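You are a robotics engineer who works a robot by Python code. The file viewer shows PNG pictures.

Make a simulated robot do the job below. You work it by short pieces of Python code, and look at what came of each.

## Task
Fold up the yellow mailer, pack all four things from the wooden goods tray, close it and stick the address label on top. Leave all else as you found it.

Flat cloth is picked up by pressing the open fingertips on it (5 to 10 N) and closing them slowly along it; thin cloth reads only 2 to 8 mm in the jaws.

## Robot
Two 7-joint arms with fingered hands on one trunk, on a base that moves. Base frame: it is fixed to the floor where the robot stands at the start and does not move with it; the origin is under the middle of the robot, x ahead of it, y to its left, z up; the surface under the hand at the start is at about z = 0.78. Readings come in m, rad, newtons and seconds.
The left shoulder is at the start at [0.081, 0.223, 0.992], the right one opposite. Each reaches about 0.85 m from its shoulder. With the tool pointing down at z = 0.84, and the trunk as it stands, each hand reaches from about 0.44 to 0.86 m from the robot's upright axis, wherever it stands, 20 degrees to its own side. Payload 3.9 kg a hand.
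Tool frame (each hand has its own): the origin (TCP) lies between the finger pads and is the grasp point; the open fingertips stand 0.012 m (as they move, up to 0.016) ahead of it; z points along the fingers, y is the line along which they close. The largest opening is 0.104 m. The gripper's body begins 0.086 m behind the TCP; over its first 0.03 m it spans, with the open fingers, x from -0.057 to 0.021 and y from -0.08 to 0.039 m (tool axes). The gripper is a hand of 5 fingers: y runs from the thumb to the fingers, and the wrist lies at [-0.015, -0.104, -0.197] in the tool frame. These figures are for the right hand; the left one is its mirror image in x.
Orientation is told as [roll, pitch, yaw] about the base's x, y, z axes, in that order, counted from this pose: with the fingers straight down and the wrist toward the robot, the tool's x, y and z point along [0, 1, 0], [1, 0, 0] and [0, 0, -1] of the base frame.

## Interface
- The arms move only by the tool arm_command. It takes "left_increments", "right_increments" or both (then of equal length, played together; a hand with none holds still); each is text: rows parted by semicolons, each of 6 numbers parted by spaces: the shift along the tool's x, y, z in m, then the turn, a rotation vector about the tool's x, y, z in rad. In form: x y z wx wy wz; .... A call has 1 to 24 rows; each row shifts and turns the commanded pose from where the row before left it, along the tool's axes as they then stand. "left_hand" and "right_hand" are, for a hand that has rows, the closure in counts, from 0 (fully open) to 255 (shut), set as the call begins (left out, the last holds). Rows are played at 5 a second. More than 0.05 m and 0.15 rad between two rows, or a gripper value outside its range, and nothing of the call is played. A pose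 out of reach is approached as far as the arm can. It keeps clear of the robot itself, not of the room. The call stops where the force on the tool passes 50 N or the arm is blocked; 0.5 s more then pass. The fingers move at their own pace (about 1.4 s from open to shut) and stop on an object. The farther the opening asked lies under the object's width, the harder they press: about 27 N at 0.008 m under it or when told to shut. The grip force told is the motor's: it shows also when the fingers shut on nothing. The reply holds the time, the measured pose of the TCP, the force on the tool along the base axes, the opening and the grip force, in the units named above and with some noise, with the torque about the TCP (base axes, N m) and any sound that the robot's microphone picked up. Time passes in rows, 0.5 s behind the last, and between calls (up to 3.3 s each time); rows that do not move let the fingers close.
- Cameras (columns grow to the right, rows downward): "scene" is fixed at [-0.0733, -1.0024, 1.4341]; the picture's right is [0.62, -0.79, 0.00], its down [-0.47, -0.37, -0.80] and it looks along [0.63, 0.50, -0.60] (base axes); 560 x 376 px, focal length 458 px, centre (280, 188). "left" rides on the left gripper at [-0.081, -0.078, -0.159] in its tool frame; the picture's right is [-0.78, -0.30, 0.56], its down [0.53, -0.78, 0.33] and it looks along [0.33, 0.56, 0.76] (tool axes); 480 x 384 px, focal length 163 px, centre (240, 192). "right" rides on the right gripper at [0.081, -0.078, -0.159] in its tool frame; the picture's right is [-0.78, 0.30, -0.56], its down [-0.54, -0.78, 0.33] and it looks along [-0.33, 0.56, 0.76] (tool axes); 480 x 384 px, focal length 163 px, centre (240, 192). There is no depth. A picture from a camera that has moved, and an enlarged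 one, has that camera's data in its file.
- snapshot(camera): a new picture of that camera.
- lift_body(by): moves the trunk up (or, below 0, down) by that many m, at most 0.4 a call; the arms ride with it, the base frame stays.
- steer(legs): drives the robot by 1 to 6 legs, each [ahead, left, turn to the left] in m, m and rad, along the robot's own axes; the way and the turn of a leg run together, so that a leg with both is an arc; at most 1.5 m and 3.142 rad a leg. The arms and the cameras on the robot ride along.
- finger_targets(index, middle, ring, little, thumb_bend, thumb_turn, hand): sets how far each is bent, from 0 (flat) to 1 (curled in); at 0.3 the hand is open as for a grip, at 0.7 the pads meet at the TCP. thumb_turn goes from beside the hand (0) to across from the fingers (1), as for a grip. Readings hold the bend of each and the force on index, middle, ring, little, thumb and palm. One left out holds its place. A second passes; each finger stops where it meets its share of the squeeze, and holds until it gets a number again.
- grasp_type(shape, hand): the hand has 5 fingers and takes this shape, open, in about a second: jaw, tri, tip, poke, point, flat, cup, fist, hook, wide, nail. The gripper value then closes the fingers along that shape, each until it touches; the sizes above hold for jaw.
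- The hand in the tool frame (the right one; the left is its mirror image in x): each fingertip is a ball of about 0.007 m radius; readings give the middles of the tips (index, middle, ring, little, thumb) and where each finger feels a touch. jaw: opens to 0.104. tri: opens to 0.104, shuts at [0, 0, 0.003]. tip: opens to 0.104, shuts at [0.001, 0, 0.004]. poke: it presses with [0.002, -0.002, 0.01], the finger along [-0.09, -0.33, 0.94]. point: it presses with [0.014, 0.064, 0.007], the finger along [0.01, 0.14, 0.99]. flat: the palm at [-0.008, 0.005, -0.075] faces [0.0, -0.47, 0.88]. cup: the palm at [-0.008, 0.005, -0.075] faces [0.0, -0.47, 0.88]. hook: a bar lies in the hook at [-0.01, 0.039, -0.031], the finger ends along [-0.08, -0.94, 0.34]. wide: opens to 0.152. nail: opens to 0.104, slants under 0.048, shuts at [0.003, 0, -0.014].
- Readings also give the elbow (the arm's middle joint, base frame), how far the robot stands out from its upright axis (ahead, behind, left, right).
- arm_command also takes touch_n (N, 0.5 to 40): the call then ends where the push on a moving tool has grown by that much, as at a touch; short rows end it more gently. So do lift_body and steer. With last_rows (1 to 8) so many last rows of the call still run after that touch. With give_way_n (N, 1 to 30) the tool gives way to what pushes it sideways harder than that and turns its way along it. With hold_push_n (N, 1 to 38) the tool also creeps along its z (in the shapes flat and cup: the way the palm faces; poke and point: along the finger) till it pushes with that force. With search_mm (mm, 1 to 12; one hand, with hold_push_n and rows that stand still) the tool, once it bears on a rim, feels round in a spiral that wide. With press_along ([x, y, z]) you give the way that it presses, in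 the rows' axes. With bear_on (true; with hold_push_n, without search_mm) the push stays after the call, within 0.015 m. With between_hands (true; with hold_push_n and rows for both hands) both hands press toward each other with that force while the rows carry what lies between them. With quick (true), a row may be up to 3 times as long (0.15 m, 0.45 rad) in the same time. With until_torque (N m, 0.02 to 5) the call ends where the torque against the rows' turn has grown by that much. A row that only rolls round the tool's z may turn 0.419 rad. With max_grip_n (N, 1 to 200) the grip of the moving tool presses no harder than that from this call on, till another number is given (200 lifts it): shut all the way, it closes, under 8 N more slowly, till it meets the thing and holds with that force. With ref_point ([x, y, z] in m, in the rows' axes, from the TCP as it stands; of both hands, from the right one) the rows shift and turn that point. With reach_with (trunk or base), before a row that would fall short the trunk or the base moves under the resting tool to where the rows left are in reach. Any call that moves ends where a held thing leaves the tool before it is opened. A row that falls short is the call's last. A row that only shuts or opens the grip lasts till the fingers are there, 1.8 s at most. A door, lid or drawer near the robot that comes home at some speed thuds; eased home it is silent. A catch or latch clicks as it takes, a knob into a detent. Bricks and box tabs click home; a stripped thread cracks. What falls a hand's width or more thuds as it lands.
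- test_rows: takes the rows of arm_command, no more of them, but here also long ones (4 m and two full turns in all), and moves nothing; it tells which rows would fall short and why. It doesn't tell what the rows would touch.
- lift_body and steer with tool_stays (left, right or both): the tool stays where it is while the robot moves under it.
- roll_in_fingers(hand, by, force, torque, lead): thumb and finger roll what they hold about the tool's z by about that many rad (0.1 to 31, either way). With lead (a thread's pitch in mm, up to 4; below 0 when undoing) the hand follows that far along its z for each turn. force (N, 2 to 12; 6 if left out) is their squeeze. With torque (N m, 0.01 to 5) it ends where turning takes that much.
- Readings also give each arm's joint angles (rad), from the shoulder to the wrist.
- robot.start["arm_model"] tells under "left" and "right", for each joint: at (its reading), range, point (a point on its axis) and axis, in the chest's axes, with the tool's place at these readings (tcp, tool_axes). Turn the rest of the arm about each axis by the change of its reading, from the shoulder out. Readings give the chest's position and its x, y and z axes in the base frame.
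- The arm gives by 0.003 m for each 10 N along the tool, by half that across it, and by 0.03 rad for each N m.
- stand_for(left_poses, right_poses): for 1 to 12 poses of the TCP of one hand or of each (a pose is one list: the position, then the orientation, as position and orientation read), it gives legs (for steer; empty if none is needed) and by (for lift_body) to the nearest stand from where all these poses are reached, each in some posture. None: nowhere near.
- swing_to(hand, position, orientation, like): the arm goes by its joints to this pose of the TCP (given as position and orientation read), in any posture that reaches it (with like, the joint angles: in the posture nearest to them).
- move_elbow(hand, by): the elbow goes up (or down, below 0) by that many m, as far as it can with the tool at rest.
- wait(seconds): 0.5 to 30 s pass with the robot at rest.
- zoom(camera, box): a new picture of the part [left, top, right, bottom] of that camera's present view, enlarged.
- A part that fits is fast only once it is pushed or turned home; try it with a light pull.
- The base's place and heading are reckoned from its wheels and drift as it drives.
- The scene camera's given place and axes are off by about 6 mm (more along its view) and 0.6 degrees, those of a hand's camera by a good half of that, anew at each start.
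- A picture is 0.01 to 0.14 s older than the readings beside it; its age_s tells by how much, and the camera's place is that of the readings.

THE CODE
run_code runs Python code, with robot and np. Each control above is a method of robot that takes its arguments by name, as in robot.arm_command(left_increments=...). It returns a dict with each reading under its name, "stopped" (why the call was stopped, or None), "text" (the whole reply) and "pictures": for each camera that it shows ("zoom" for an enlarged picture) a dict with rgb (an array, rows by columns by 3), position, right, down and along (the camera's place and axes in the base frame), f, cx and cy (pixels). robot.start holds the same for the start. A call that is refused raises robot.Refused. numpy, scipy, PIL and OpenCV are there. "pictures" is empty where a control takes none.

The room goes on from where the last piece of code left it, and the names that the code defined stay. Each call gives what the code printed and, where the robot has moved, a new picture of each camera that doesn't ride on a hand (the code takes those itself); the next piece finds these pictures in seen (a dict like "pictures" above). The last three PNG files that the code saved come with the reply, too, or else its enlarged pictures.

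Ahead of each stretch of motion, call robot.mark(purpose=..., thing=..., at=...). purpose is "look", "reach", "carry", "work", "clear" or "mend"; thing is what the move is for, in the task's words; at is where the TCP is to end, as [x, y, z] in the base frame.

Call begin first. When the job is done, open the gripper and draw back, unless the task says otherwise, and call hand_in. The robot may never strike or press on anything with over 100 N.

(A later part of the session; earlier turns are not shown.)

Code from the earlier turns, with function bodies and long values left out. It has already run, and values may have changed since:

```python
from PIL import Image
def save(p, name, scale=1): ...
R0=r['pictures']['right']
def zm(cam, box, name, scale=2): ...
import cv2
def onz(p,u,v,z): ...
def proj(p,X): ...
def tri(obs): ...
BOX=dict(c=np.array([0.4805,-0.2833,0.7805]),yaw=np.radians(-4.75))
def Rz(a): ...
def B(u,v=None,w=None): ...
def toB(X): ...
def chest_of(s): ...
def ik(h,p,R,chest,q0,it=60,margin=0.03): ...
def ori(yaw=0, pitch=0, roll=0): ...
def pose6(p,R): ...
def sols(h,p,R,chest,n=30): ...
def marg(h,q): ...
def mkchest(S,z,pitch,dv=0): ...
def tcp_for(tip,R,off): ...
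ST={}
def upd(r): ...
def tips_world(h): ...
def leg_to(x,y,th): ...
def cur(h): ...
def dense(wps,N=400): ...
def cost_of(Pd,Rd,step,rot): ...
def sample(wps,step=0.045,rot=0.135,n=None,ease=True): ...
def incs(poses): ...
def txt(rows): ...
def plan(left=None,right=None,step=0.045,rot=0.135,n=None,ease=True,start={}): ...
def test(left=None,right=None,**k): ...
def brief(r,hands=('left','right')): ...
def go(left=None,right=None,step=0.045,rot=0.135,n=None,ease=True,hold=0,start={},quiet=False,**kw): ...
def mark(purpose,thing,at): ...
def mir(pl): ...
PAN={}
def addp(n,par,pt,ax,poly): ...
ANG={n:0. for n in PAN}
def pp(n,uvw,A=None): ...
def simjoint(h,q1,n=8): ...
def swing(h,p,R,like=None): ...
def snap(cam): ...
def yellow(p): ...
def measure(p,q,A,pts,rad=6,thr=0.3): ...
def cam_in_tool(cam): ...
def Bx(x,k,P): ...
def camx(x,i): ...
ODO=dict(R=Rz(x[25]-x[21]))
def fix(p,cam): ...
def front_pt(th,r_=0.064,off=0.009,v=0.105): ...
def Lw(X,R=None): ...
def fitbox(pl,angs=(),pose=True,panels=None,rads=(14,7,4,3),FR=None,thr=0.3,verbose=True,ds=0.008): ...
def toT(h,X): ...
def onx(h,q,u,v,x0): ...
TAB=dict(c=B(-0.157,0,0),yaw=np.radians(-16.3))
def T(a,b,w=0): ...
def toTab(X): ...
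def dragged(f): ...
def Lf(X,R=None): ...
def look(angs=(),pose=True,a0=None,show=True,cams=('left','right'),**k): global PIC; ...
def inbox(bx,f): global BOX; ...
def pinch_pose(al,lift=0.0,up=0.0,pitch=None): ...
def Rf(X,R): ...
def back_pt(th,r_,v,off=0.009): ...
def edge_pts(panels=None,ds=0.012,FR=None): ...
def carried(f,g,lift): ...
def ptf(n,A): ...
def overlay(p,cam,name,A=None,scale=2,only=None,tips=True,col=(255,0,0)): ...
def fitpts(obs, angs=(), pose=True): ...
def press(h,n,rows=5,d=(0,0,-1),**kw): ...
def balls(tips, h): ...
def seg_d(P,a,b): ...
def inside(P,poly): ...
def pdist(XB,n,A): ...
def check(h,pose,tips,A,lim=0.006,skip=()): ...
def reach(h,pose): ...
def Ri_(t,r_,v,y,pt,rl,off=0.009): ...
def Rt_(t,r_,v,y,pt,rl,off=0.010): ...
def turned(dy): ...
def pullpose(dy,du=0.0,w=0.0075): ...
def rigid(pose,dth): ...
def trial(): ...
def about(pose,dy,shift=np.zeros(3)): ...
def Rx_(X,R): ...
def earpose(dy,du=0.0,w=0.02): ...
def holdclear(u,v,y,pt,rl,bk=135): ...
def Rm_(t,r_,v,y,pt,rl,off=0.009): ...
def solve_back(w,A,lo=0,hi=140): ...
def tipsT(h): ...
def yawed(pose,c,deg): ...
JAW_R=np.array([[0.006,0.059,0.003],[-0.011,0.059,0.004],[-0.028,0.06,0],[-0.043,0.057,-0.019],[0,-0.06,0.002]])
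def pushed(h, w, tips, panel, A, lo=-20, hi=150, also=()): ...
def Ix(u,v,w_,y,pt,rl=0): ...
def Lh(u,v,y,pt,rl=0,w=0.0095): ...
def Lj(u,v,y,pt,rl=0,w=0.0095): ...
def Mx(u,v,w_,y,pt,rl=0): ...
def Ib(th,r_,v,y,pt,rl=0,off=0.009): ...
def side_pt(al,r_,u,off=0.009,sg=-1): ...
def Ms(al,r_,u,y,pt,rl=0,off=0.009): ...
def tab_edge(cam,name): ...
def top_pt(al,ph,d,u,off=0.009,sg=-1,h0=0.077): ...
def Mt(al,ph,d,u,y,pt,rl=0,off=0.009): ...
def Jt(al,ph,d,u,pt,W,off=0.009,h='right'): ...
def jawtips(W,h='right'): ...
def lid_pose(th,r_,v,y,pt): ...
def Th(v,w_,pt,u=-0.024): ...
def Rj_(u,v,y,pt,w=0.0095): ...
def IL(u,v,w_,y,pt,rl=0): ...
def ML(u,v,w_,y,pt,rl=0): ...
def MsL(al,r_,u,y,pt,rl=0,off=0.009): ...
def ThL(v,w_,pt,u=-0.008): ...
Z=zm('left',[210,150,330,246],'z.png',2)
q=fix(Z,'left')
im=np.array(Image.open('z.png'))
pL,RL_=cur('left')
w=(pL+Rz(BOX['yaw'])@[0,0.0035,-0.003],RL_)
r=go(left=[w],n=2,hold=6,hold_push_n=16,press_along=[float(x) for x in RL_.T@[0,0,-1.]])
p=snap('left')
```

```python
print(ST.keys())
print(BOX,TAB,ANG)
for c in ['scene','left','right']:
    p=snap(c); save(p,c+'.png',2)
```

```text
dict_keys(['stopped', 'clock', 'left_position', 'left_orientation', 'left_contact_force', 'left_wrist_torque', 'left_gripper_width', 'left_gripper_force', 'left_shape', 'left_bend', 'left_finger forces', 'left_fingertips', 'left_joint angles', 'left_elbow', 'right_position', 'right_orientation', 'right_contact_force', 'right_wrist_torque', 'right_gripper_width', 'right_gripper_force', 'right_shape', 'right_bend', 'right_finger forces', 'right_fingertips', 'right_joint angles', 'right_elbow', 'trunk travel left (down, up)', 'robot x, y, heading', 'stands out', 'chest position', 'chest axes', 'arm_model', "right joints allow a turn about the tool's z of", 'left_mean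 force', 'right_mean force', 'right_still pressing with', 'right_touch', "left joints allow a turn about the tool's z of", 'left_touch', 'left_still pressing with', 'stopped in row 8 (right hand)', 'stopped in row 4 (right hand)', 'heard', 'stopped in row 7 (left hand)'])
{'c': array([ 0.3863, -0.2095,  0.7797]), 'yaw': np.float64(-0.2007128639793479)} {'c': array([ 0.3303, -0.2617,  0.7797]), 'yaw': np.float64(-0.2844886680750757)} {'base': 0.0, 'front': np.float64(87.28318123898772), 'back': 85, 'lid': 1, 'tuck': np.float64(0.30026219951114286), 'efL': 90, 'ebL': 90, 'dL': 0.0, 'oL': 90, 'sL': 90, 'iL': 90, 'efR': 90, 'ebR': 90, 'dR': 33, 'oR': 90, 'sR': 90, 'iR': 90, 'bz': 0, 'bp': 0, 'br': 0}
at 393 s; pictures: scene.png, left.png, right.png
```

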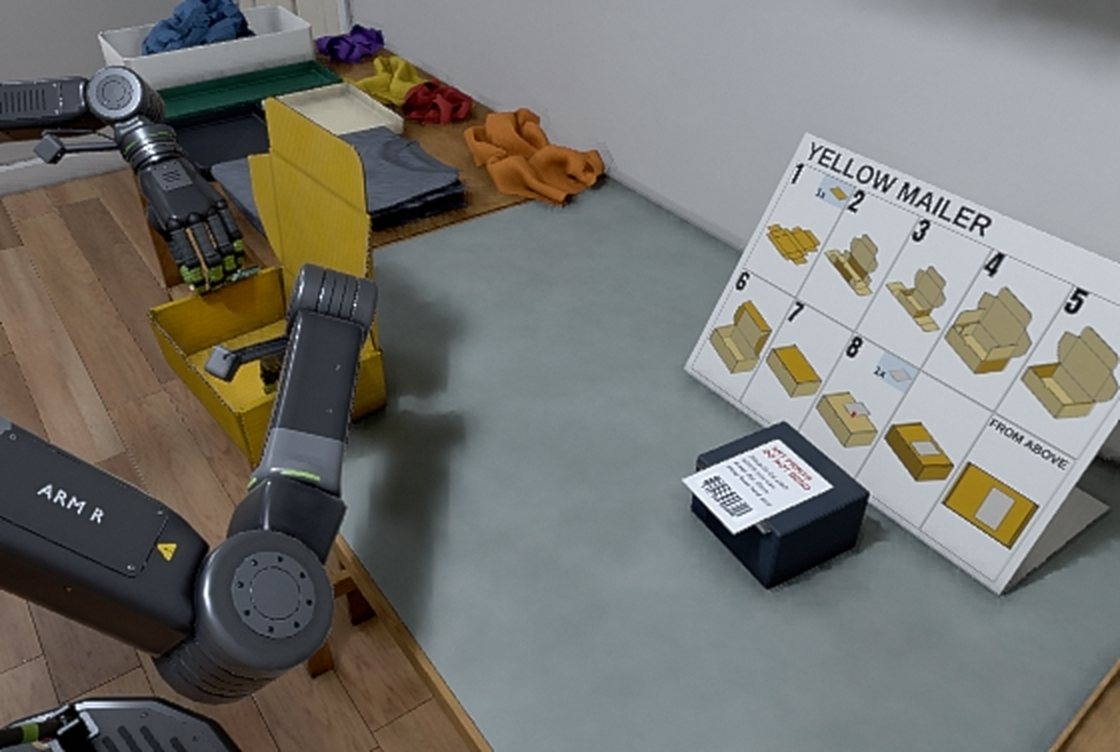

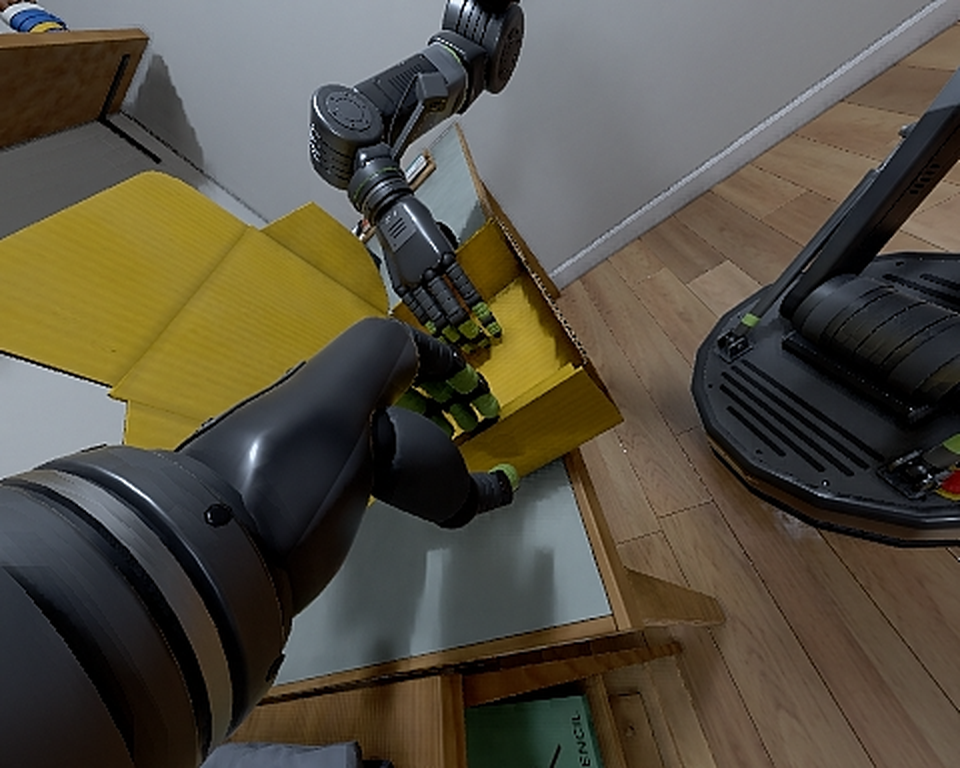

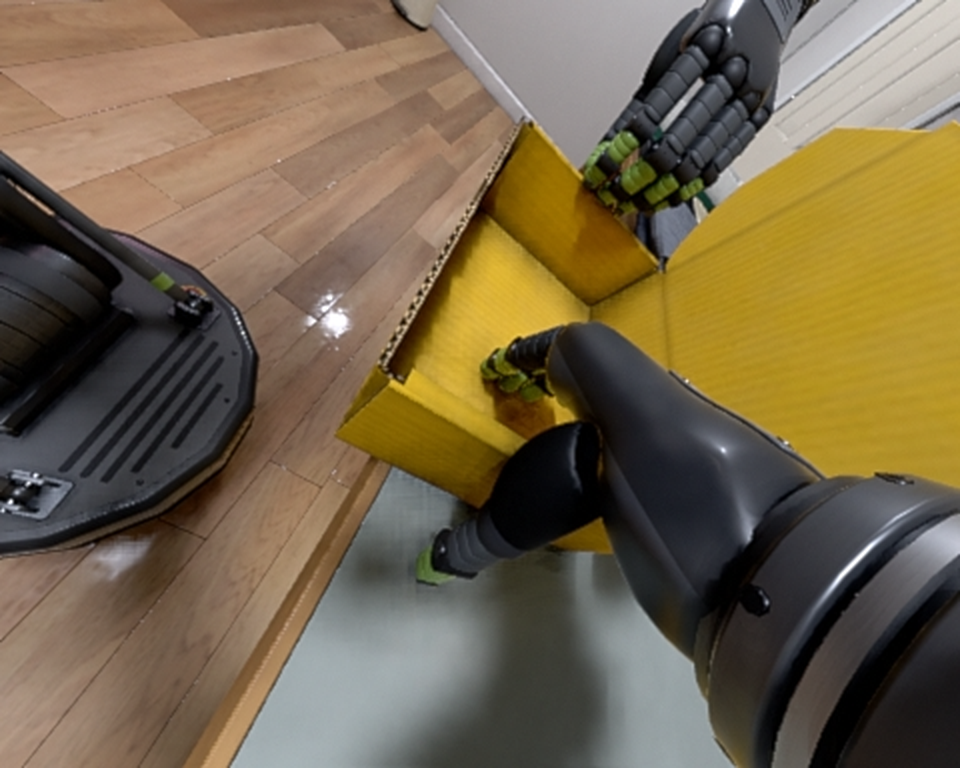

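```python
for n in PAN: print(n,PAN[n][0],np.round(PAN[n][1],4) if PAN[n][1] is not None else None,PAN[n][2],np.round(np.array(PAN[n][3])[:,:2]*1000).tolist())
```

```text
base None [0.     0.     0.0011] [1. 0. 0.] [[-79.0, -120.0], [-79.0, 120.0], [79.0, 120.0], [79.0, -120.0]]
front base [-0.079   0.      0.0011] [0. 1. 0.] [[-79.0, 117.0], [-152.0, 117.0], [-152.0, 10.0], [-142.0, 0.0], [-152.0, -10.0], [-152.0, -117.0], [-79.0, -117.0]]
back base [0.079  0.     0.0011] [ 0. -1.  0.] [[79.0, 117.0], [152.0, 117.0], [152.0, -117.0], [79.0, -117.0]]
lid back [0.1515 0.     0.0011] [ 0. -1.  0.] [[152.0, 110.0], [306.0, 110.0], [306.0, -110.0], [152.0, -110.0]]
tuck lid [0.306  0.     0.0011] [ 0. -1.  0.] [[306.0, 105.0], [355.0, 105.0], [368.0, 99.0], [374.0, 86.0], [374.0, -86.0], [368.0, -99.0], [355.0, -105.0], [306.0, -105.0]]
efL front [0.     0.1165 0.0011] [1. 0. 0.] [[-82.0, 116.0], [-82.0, 188.0], [-86.0, 192.0], [-134.0, 192.0], [-146.0, 168.0], [-149.0, 116.0]]
ebL back [0.     0.1165 0.0011] [1. 0. 0.] [[82.0, 116.0], [82.0, 188.0], [86.0, 192.0], [134.0, 192.0], [146.0, 168.0], [149.0, 116.0]]
dL lid [0.     0.11   0.0011] [1. 0. 0.] [[153.0, 110.0], [158.0, 124.0], [168.0, 138.0], [190.0, 156.0], [220.0, 173.0], [277.0, 172.0], [299.0, 110.0]]
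oL base [0.     0.1195 0.0011] [1. 0. 0.] [[-80.0, 120.0], [-80.0, 194.0], [80.0, 194.0], [80.0, 120.0]]
sL oL [0.     0.194  0.0011] [1. 0. 0.] [[-76.0, 194.0], [-76.0, 200.0], [76.0, 200.0], [76.0, 194.0]]
iL sL [0.     0.1995 0.0011] [1. 0. 0.] [[-76.0, 200.0], [-73.0, 271.0], [-57.0, 271.0], [-55.0, 274.0], [-28.0, 274.0], [-26.0, 271.0], [26.0, 271.0], [28.0, 274.0], [55.0, 274.0], [57.0, 271.0], [73.0, 271.0], [76.0, 200.0]]
efR front [ 0.     -0.1165  0.0011] [-1.  0.  0.] [[-82.0, -116.0], [-82.0, -188.0], [-86.0, -192.0], [-134.0, -192.0], [-146.0, -168.0], [-149.0, -116.0]]
ebR back [ 0.     -0.1165  0.0011] [-1.  0.  0.] [[82.0, -116.0], [82.0, -188.0], [86.0, -192.0], [134.0, -192.0], [146.0, -168.0], [149.0, -116.0]]
dR lid [ 0.     -0.11    0.0011] [-1.  0.  0.] [[153.0, -110.0], [158.0, -124.0], [168.0, -138.0], [190.0, -156.0], [220.0, -173.0], [277.0, -172.0], [299.0, -110.0]]
oR base [ 0.     -0.1195  0.0011] [-1.  0.  0.] [[-80.0, -120.0], [-80.0, -194.0], [80.0, -194.0], [80.0, -120.0]]
sR oR [ 0.     -0.194   0.0011] [-1.  0.  0.] [[-76.0, -194.0], [-76.0, -200.0], [76.0, -200.0], [76.0, -194.0]]
iR sR [ 0.     -0.1995  0.0011] [-1.  0.  0.] [[-76.0, -200.0], [-73.0, -271.0], [-57.0, -271.0], [-55.0, -274.0], [-28.0, -274.0], [-26.0, -271.0], [26.0, -271.0], [28.0, -274.0], [55.0, -274.0], [57.0, -271.0], [73.0, -271.0], [76.0, -200.0]]
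at 393 s; pictures: none, as the robot has not moved
```

```python
pl_=snap('left'); q=fix(pl_,'left')
for uv in [(565,284),(700,190),(850,88),(955,17)]:
    print('skirt',np.round(toTab(onz(q,uv[0]/2,uv[1]/2,0.0)),3))
print('table corner',np.round(toTab(onz(q,457/2,124/2,0.7797)),3))
print('elbow R',np.round(toTab(np.array(ST['right_elbow'])),3),'elbow L',np.round(toTab(np.array(ST['left_elbow'])),3))
z1=zm('left',[160,40,300,152],'a.png',2)
z2=zm('left',[300,80,480,290],'b.png',2)
for k in ['L0','R0','ZL','ZR','HA','HB','HC']:
    p=globals()[k]; print(k,np.round(toTab(np.array(p['position'])),2),np.round(p['along'],2),p['f'])
save(R0,'c.png',2)
```

```text
skirt [-0.002 -1.018 -0.78 ]
skirt [-0.614 -1.031 -0.78 ]
skirt [-1.098 -1.03  -0.78 ]
skirt [-1.358 -1.028 -0.78 ]
table corner [-0.002 -0.975  0.   ]
elbow R [-0.123 -0.377  0.153] elbow L [-0.256  0.472  0.249]
L0 [0.06 0.13 0.35] [ 0.55  0.34 -0.76] 163.1
R0 [-0.06 -0.12  0.44] [ 0.55 -0.33 -0.76] 163.1
ZL [0.07 0.04 0.43] [ 0.56  0.21 -0.8 ] 978.6
ZR [-0.06 -0.12  0.44] [ 0.55 -0.33 -0.76] 319.6
HA [-0.08  0.07  0.18] [ 0.94 -0.26 -0.23] 266.5
HB [ 0.11 -0.15  0.17] [ 0.39  0.54 -0.75] 368.4
HC [ 0.11 -0.15  0.17] [ 0.39  0.54 -0.75] 460.5
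at 396 s; pictures: a.png, b.png, c.png
```

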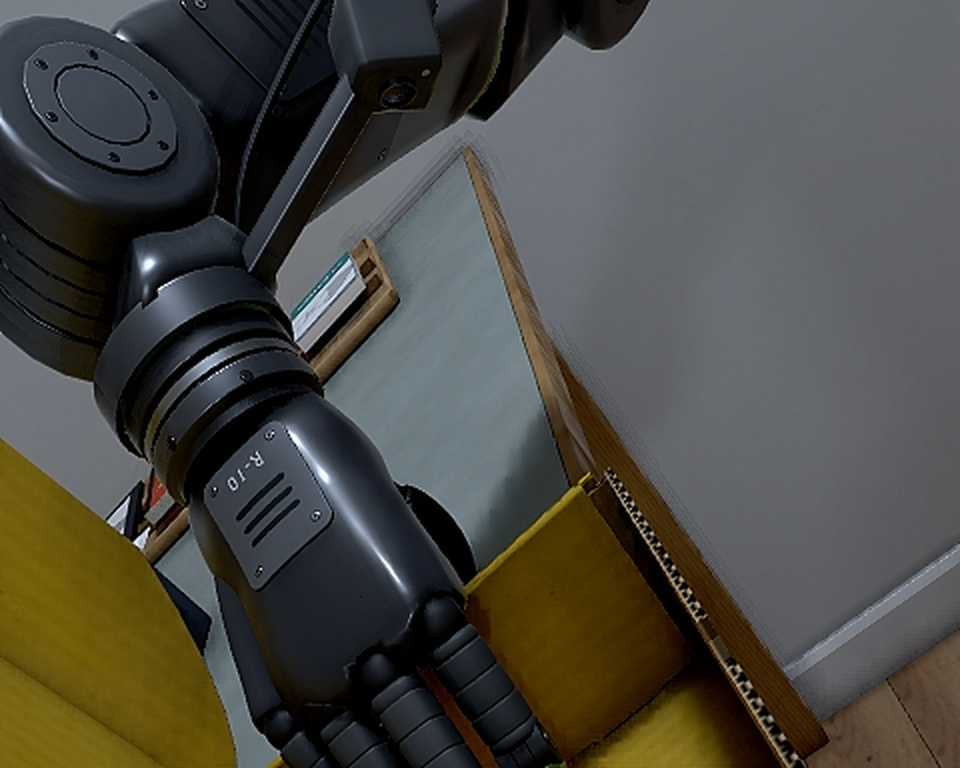

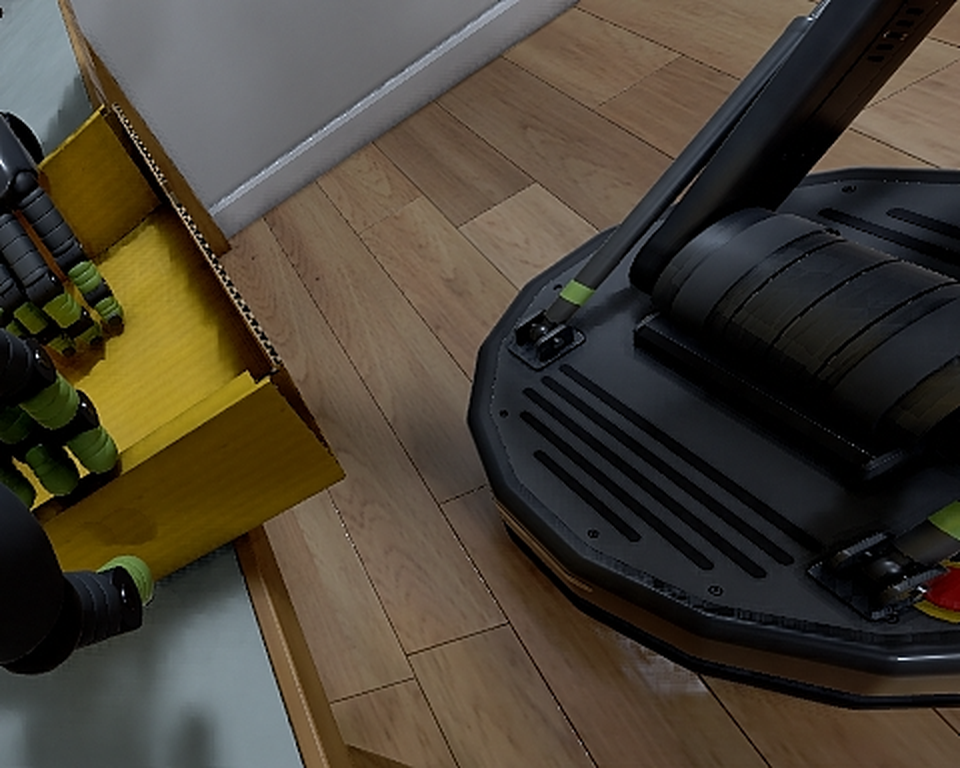

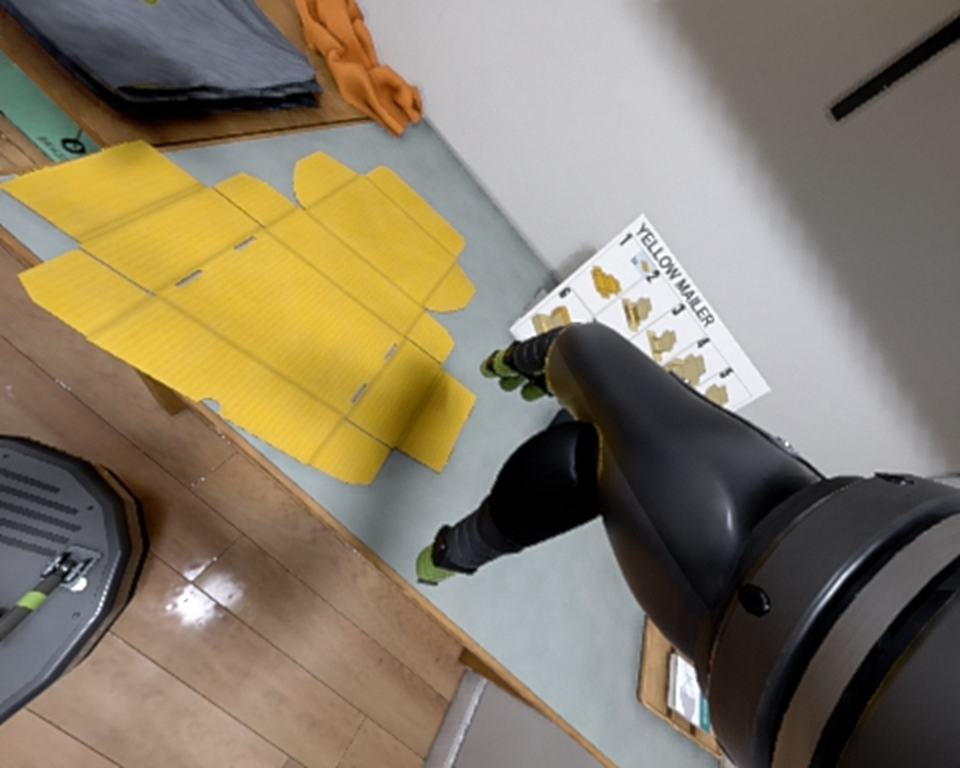

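```python
q=fix(z1,'left')
for nm,uv,zz in [('tray near-left',(398,298),0.795),('tray near-right',(367,237),0.795),('cards near-left top',(362,281),0.82),('cards near-right top',(348,251),0.82),('tray left edge far',(150,553),0.795),('red',(155,500),0.82),('dark',(135,485),0.82)]:
    print(nm,np.round(toTab(onz(q,uv[0]/2,uv[1]/2,zz)),3))
print('L',np.round(toB(cur('left')[0])*1000),'R',np.round(toB(cur('right')[0])*1000))
print(np.round(toB(tips_world('left'))*1000)); print(np.round(toB(tips_world('right'))*1000))
```

```text
tray near-left [ 0.084 -0.699  0.015]
tray near-right [ 0.113 -0.959  0.015]
cards near-left top [ 0.097 -0.7    0.04 ]
cards near-right top [ 0.112 -0.824  0.04 ]
tray left edge far [ 0.378 -0.694  0.015]
red [ 0.339 -0.694  0.04 ]
dark [ 0.387 -0.804  0.04 ]
L [-13. 135.  82.] R [-11. -99.  14.]
[[-20. 113.  82.]
 [ -2. 112.  83.]
 [ 15. 112.  86.]
 [ 30. 113.  99.]
 [-13. 156.  75.]]
[[ -15.  -42.   11.]
 [   2.  -39.   11.]
 [  18.  -40.   16.]
 [  33.  -43.   34.]
 [ -12. -158.   11.]]
at 396 s; pictures: none, as the robot has not moved
```

```python
def oriT(yaw=0,pitch=0,roll=0): return inbox(TAB,lambda:ori(yaw,pitch,roll))
pL,RL_=cur('left'); pR,RR_=cur('right')
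Lw=[(B(-0.012,0.131,0.092),ori(-90,9)),(B(-0.008,0.120,0.085),ori(-90,4)),(B(-0.005,0.1165,0.06),ori(-90,0)),(B(-0.005,0.1165,0.036),ori(-90,0))]
Rw=[(B(-0.011,-0.099,0.06),ori(89,1)),(B(-0.02,-0.11,0.12),ori(80,1)),(B(-0.03,-0.22,0.19),ori(35,0)),(T(0.06,-0.42,0.21),oriT(-25,0))]
for w in sample([cur('right')]+Rw,n=16)[0]: print(np.round(toB(w[0])*1000),check('right',w,JAW_R,ANG,lim=0.015),round(reach('right',w),2))
for w in Lw: print(check('left',w,jawtips(0.05,'left'),ANG))
test(left=Lw,right=Rw)
```

```text
[-11. -99.  14.] ['base:mid1.0 +1in@(2,-40)', 'efR:th0.2 +9out@(-162,-185)', 'oR:th0.2 -1out@(-15,-206)', 'sR:th0.2 -1out@(-15,-181)', 'iR:th0.2 +3in@(-15,-188)', 'table:th1.0 +2'] 0.42
[-11. -99.  44.] [] 0.42
[ -15. -103.   93.] [] 0.39
[ -22. -114.  128.] [] 0.36
[ -26. -130.  149.] [] 0.34
[ -28. -150.  164.] [] 0.32
[ -29. -171.  176.] ['dR:lit1.0 +13in@(270,-176)'] 0.31
[ -29. -195.  184.] [] 0.29
[ -30. -223.  190.] [] 0.28
[ -30. -252.  195.] [] 0.27
[ -30. -284.  199.] [] 0.27
[ -29. -318.  203.] [] 0.27
[ -28. -354.  206.] [] 0.28
[ -26. -390.  208.] [] 0.29
[ -24. -429.  209.] [] 0.3
[ -21. -468.  210.] [] 0.32
[ -20. -486.  210.] [] 0.33
[]
[]
[]
[]
18 rows: every row is in reach
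left fingertips at the last pose, as now bent (base frame): [[0.395, -0.11, 0.802], [0.411, -0.114, 0.802], [0.428, -0.118, 0.806], [0.442, -0.123, 0.818], [0.409, -0.068, 0.804]]
right fingertips at the last pose, as now bent (base frame): [[0.323, -0.71, 0.993], [0.313, -0.724, 0.993], [0.302, -0.737, 0.998], [0.291, -0.745, 1.018], [0.23, -0.637, 0.993]]
at 399 s; pictures: scene
```

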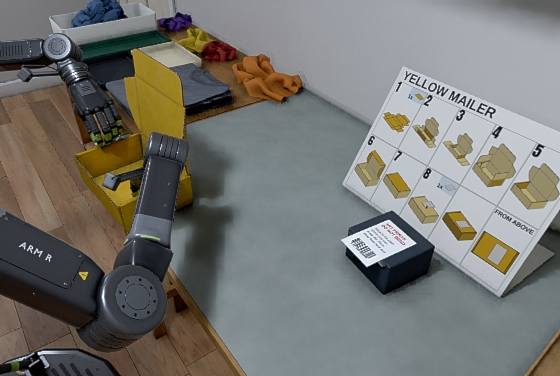

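```python
Rw=[(B(-0.011,-0.099,0.06),ori(89,1)),(B(-0.022,-0.115,0.11),ori(82,1)),(B(-0.03,-0.22,0.15),ori(55,0)),(B(0.0,-0.33,0.185),ori(25,0)),(T(0.11,-0.37,0.21),oriT(0,0))]
for w in sample([cur('right')]+Rw,n=14)[0]: print(np.round(toB(w[0])*1000),check('right',w,JAW_R,ANG,lim=0.015),round(reach('right',w),2))
r=test(left=Lw,right=Rw)
if 'every row' in r['text']:
    mark('reach','left wall of the yellow mailer',Lw[-1][0])
    r=go(left=Lw,right=Rw,left_hand=135,start={'left':(pL-[0,0,0.004],RL_)})
    if not r['stopped']:
        r=upd(robot.arm_command(left_increments='0 0 0 0 0 0',left_hand=255,max_grip_n=25)); brief(r,('left',))
look((),pose=False,cams=('left','right'))
```

```text
[-11. -99.  14.] ['base:mid1.0 +1in@(2,-40)', 'efR:th0.2 +9out@(-162,-185)', 'oR:th0.2 -1out@(-15,-206)', 'sR:th0.2 -1out@(-15,-181)', 'iR:th0.2 +3in@(-15,-188)', 'table:th1.0 +2'] 0.42
[-11. -99.  42.] ['oR:th0.4 +14out@(-13,-213)', 'sR:th0.4 +14out@(-13,-174)'] 0.42
[ -15. -104.   87.] [] 0.4
[ -25. -124.  118.] [] 0.36
[ -31. -155.  132.] [] 0.34
[ -33. -188.  141.] [] 0.32
[ -30. -221.  150.] [] 0.32
[ -23. -250.  161.] [] 0.31
[ -15. -279.  170.] [] 0.31
[  -6. -308.  179.] [] 0.32
[   2. -338.  187.] [] 0.33
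[  11. -368.  195.] [] 0.34
[  20. -398.  201.] [] 0.35
[  30. -427.  208.] [] 0.36
[  34. -440.  210.] [] 0.37
15 rows: every row is in reach
left fingertips at the last pose, as now bent (base frame): [[0.395, -0.111, 0.803], [0.411, -0.114, 0.802], [0.428, -0.118, 0.806], [0.442, -0.123, 0.818], [0.409, -0.068, 0.804]]
right fingertips at the last pose, as now bent (base frame): [[0.395, -0.653, 0.988], [0.391, -0.669, 0.988], [0.387, -0.686, 0.993], [0.381, -0.698, 1.013], [0.28, -0.626, 0.991]]
  > left joints allow a turn about the tool's z of: [2.443, -2.269]
  > right joints allow a turn about the tool's z of: [0.873, -3.491]
L tcpB [ -5.6 120.   29.8] ypr [-89.8  -0.6  -0.6] F_B [-0.7  0.2  0.4] w 0.0494 ff [0.0, 0.1, 0.0, 0.0, 0.1, 0.1] q [ 1.03  0.75 -1.18  1.64  1.67 -1.18 -0.96]
R tcpB [  36.7 -432.6  211.6] ypr [-4.3 -0.9 -3. ] F_B [0.2 0.5 0.1] w 0.0967 ff [0.1, 0.0, 0.0, 0.0, 0.0, 0.0] q [ 0.48  1.38 -0.18  2.06  1.1  -1.41  0.66]
  > left_mean force: [0.06, -0.06, -0.01]
  > left_touch: [[-0.0062, 0.006, 0.0048], [0.0107, 0.0051, 0.0023], [0.0269, 0.0056, -0.0004], [0.0434, 0.0056, -0.0119], [0.0001, -0.0034, 0.0024]]
  > right_mean force: [-0.16, -0.05, -0.13]
  > left joints allow a turn about the tool's z of: [2.443, -2.269]
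L tcpB [ -5.8 120.1  29.7] ypr [-89.8  -0.7  -0.6] F_B [-1.   0.2  0. ] w 0.0079 ff [9.9, 1.8, 2.4, 0.9, 14.9, 0.0] q [ 1.03  0.75 -1.18  1.64  1.67 -1.18 -0.96]
at 408 s; pictures: scene, l.png, r.png
```

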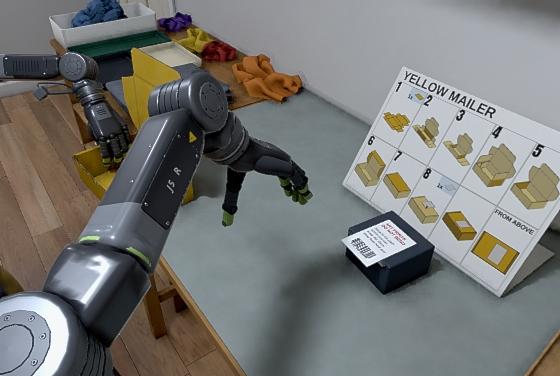

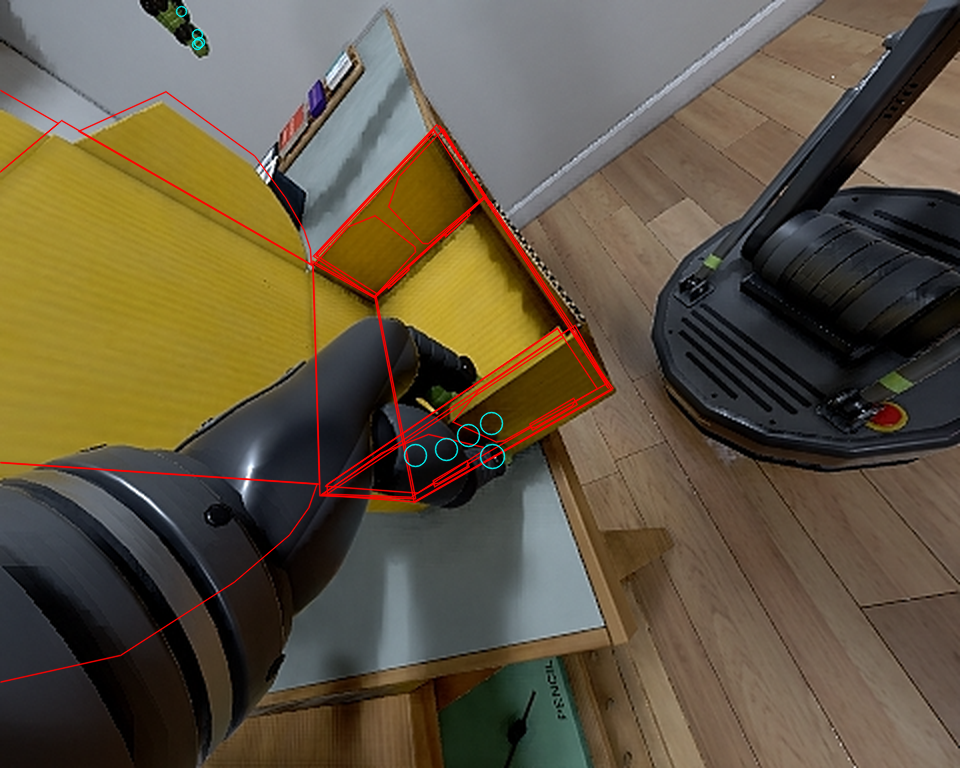

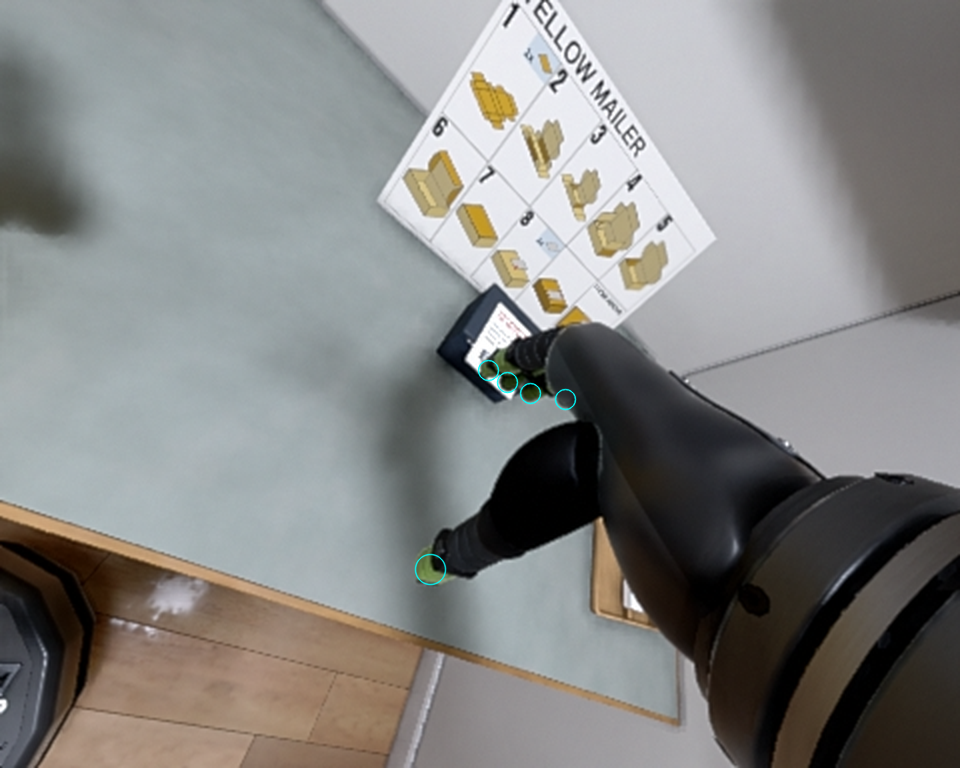

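```python
GL1=zm('left',[125,15,205,79],'a.png',2)
PR1=snap('right'); PL1=snap('left')
DS1=zm('scene',[330,195,450,305],'b.png',2)
DR1=zm('right',[210,130,290,205],'c.png',2)
print(np.round(toTab(np.array(ST['right_elbow'])),3),ST['stands out'])
```

```text
[-0.22  -0.543  0.322] [0.517, 0.384, 0.51, 0.617]
at 412 s; pictures: a.png, b.png, c.png
```

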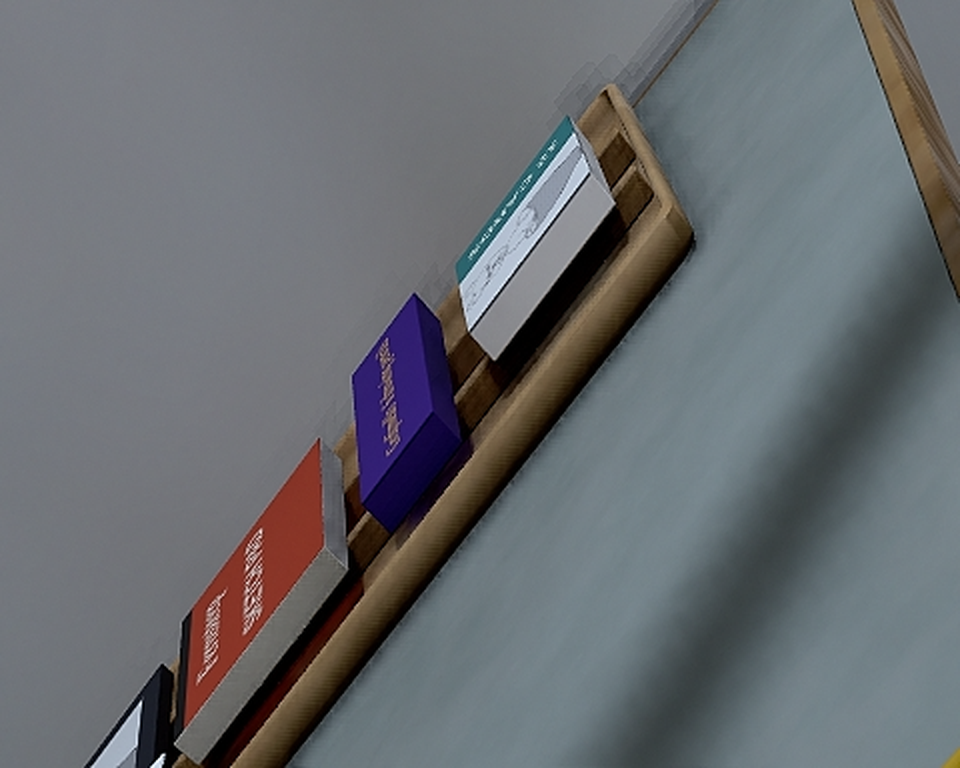

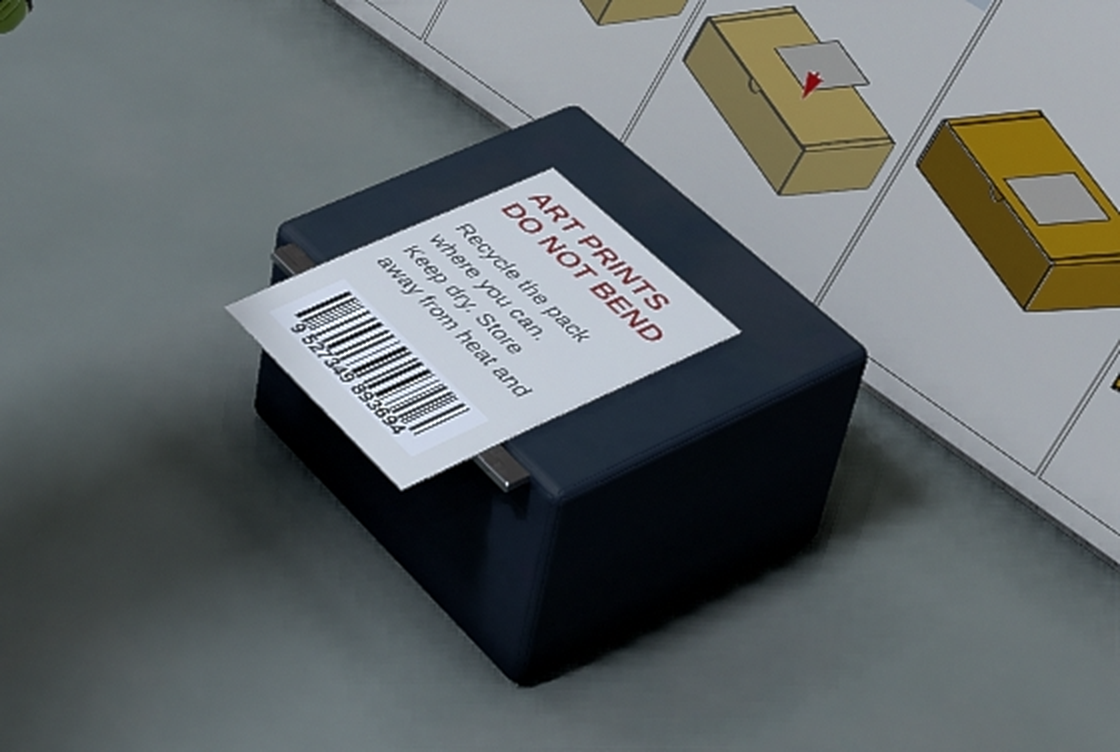

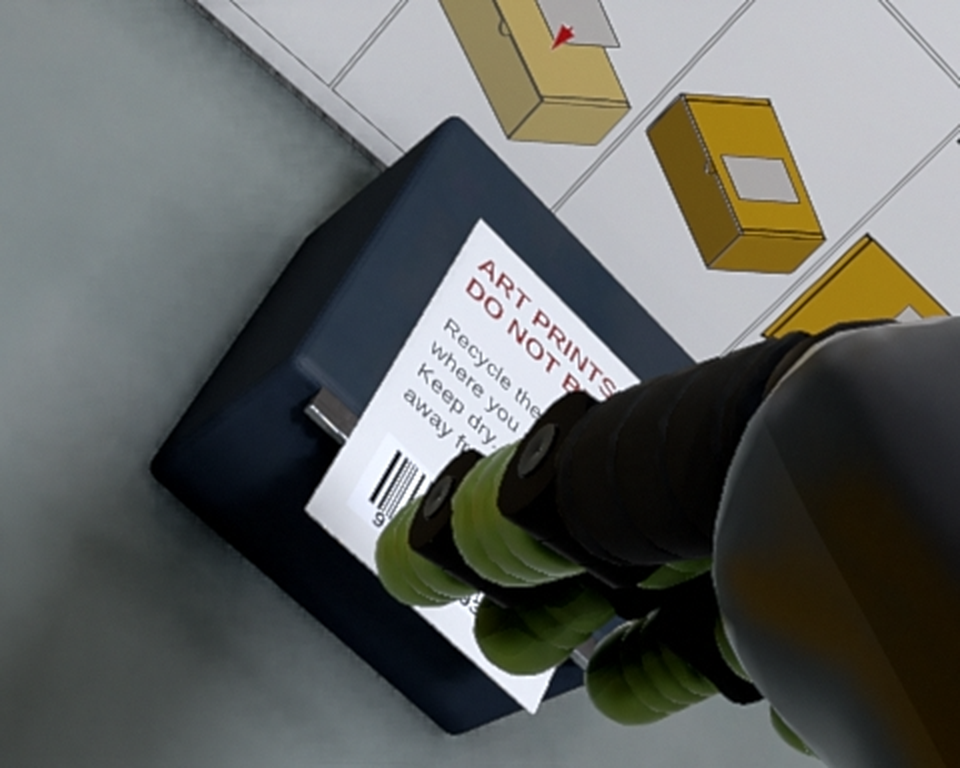

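```python
q=fix(GL1,'left'); z0=0.7797
def est(top,bot,zb,q=q):
    Xb=onz(q,bot[1][0]/2,bot[1][1]/2,z0+zb)
    hs=np.linspace(0.003,0.06,200); e=[np.linalg.norm(proj(q,Xb+[0,0,h])-np.array(bot[0])/2) for h in hs]; h=hs[np.argmin(e)]
    P=np.array([toTab(onz(q,u/2,v/2,z0+zb+h)) for u,v in top]); print(' h',round(h,4),np.round(P[:,:2],3).tolist(),'sides',np.round(np.linalg.norm(P-np.roll(P,1,0),axis=1),3))
for zb in (0.015,0.025):
    print('zb',zb)
    est([(570,117),(592,170),(470,328),(456,265)],[(470,328),(494,359)],zb)
    est([(415,294),(432,411),(362,503),(352,372)],[(362,503),(389,532)],zb)
    est([(319,438),(325,546),(175,743),(182,621)],[(325,546),(347,570)],zb)
print('tray',[np.round(toTab(onz(q,u/2,v/2,z0)),3) for u,v in [(694,244),(300,757)]])
qs=fix(DS1,'scene'); qr=fix(DR1,'right')
for nm,a_,b_ in [('far-left',(553,167),(481,218)),('near-left',(223,305),(304,509)),('near-right',(401,490),(533,714)),('disp bl',(255,410),(150,466)),('disp br',(525,687),(452,736))]:
    X,e=tri([(qs,a_[0]/2,a_[1]/2),(qr,b_[0]/2,b_[1]/2)]); print(nm,np.round(toTab(X),4),e)
print(ODO)
```

```text
zb 0.015
 h 0.0113 [[0.127, -0.911], [0.116, -0.812], [0.19, -0.807], [0.201, -0.91]] sides [0.074 0.1   0.073 0.103]
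 h 0.0116 [[0.229, -0.941], [0.212, -0.765], [0.255, -0.76], [0.275, -0.946]] sides [0.046 0.177 0.044 0.187]
 h 0.0099 [[0.3, -0.925], [0.283, -0.775], [0.386, -0.764], [0.404, -0.916]] sides [0.105 0.151 0.104 0.153]
zb 0.025
 h 0.0107 [[0.116, -0.843], [0.106, -0.75], [0.175, -0.746], [0.185, -0.842]] sides [0.07  0.094 0.069 0.097]
 h 0.011 [[0.212, -0.871], [0.196, -0.706], [0.237, -0.701], [0.255, -0.876]] sides [0.043 0.166 0.041 0.176]
 h 0.0093 [[0.279, -0.857], [0.263, -0.716], [0.361, -0.706], [0.377, -0.849]] sides [0.099 0.142 0.098 0.144]
tray [array([ 0.095, -0.757,  0.   ]), array([ 0.335, -0.718,  0.   ])]
far-left [ 0.3794 -0.3998  0.0785] [0.0008 0.0008]
near-left [ 0.2665 -0.3884  0.0774] [0.0006 0.0006]
near-right [ 0.2593 -0.4638  0.077 ] [0.001 0.001]
disp bl [ 0.3029 -0.3718  0.0042] [0.0014 0.0014]
disp br [ 0.2924 -0.4885  0.003 ] [0.0004 0.0004]
{'R': array([[ 1.    ,  0.0054,  0.    ],
       [-0.0054,  1.    , -0.    ],
       [-0.    ,  0.    ,  1.    ]]), 't': array([-0.0011, -0.0001,  0.    ])}
at 412 s; pictures: none, as the robot has not moved
```

```python
look((),pose=True,cams=('left',),show=False,rads=(4,3),panels=['front','oL','oR','back','base']) if False else None
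tg=T(-0.25,-0.37); th=TAB['yaw']+np.radians(24)
leg=leg_to(tg[0],tg[1],th); print(leg)
x0,y0,t0=ST['robot x, y, heading']
def ride(X): return np.r_[(Rz(th-t0)@(np.array(X)-[x0,y0,0]))[:2]+tg[:2],X[2]]
print('box',np.round(toTab(ride(BOX['c'])),3),'R',np.round(toTab(ride(cur('right')[0])),3),'Relbow',np.round(toTab(ride(ST['right_elbow'])),3))
p,R=cur('left'); GRIP=(R.T@(BOX['c']-p),R.T@Rz(BOX['yaw']))
mark('carry','yellow mailer',ride(p))
r=go(left=[(p+[0,0,0.010],R)],n=2)
if not r['stopped']:
    r=upd(robot.steer(legs=[leg])); brief(r); print(ST['robot x, y, heading'],ST['stands out'])
def box_from_L():
    p,R=cur('left'); c=p+R@GRIP[0]; Rb=R@GRIP[1]; BOX['c']=np.array([c[0],c[1],0.7797]); BOX['yaw']=np.arctan2(Rb[1,0],Rb[0,0]); print('box',np.round(toTab(c),4),np.degrees(BOX['yaw']-TAB['yaw']))
box_from_L()
look((),pose=False,cams=('left','right'))
```

```text
[0.02420659442751251, -0.37785676015719805, 0.24539035240356338]
box [ 0.14  -0.187  0.   ] R [ 0.314 -0.585  0.212] Relbow [ 0.036 -0.841  0.322]
  > left_touch: [[-0.0039, 0.0055, 0.0039], [0.0096, 0.0047, 0.0032], [0.0277, 0.0041, -0.0006], [0.0415, 0.0032, -0.0128], [0.001, -0.0034, 0.0011]]
  > left joints allow a turn about the tool's z of: [2.443, -2.269]
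L tcpB [ -5.6 121.1  40.2] ypr [-89.8  -0.6  -0.8] F_B [ 0.  -0.2 -0.5] w 0.0056 ff [15.9, 3.0, 2.4, 1.4, 22.5, 0.0] q [ 1.05  0.76 -1.17  1.65  1.68 -1.19 -0.95]
R tcpB [  36.7 -432.5  211.5] ypr [-4.4 -0.9 -3. ] F_B [-0.2 -0.4  0.5] w 0.0967 ff [0.0, 0.0, 0.0, 0.0, 0.0, 0.0] q [ 0.48  1.38 -0.18  2.06  1.1  -1.41  0.66]
  > left_touch: [[-0.0072, 0.0066, 0.0038], [0.0097, 0.0039, 0.0028], [0.0275, 0.0029, -0.0014], [0.0419, 0.0016, -0.0116], [-0.0008, -0.0037, 0.0035]]
L tcpB [  47.  -147.1   40.5] ypr [-74.9  -0.9  -0.7] F_B [ 0.4 -0.1 -0.2] w 0.005 ff [16.5, 3.1, 2.2, 1.0, 22.8, 0.0] q [ 1.05  0.76 -1.17  1.65  1.67 -1.19 -0.95]
R tcpB [ 230.1 -668.9  209.5] ypr [10.6 -0.9 -3. ] F_B [-0.   0.1  0.8] w 0.0967 ff [0.0, 0.1, 0.0, 0.0, 0.0, 0.1] q [ 0.48  1.38 -0.18  2.06  1.1  -1.4   0.66]
[-0.011, -0.5518, 0.149] [0.518, 0.384, 0.51, 0.618]
box [ 0.1442 -0.1878  0.0104] 19.755058431663965
at 417 s; pictures: scene, l.png, r.png
```

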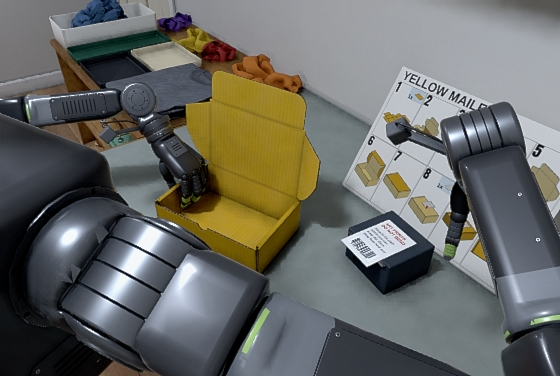

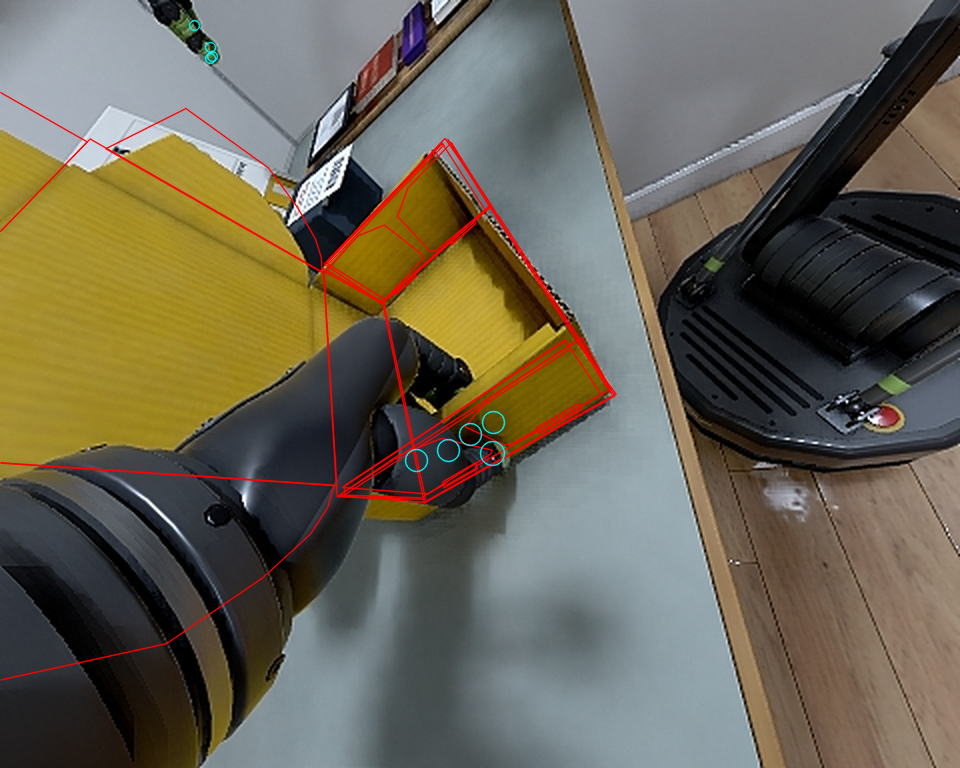

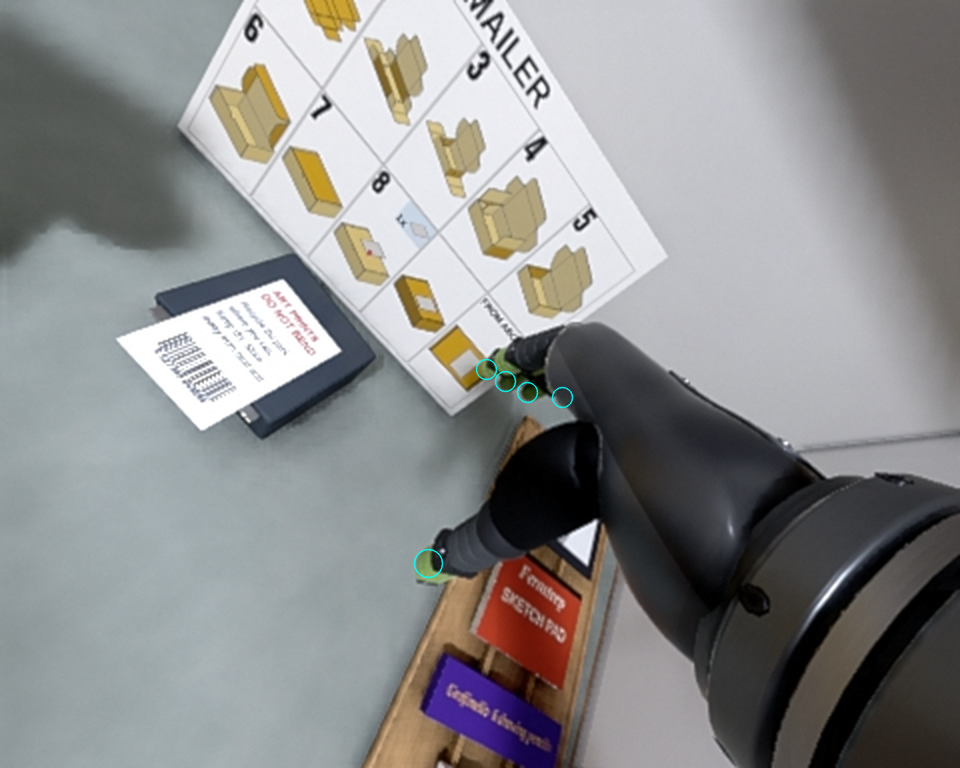

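```python
PR2=snap('right'); PL2=snap('left')
GR2=zm('right',[180,250,320,384],'a.png',2)
GL2=zm('left',[135,0,255,96],'b.png',2)
DR2=zm('right',[50,115,200,235],'c.png',2)
```

```text
at 421 s; pictures: a.png, b.png, c.png
```

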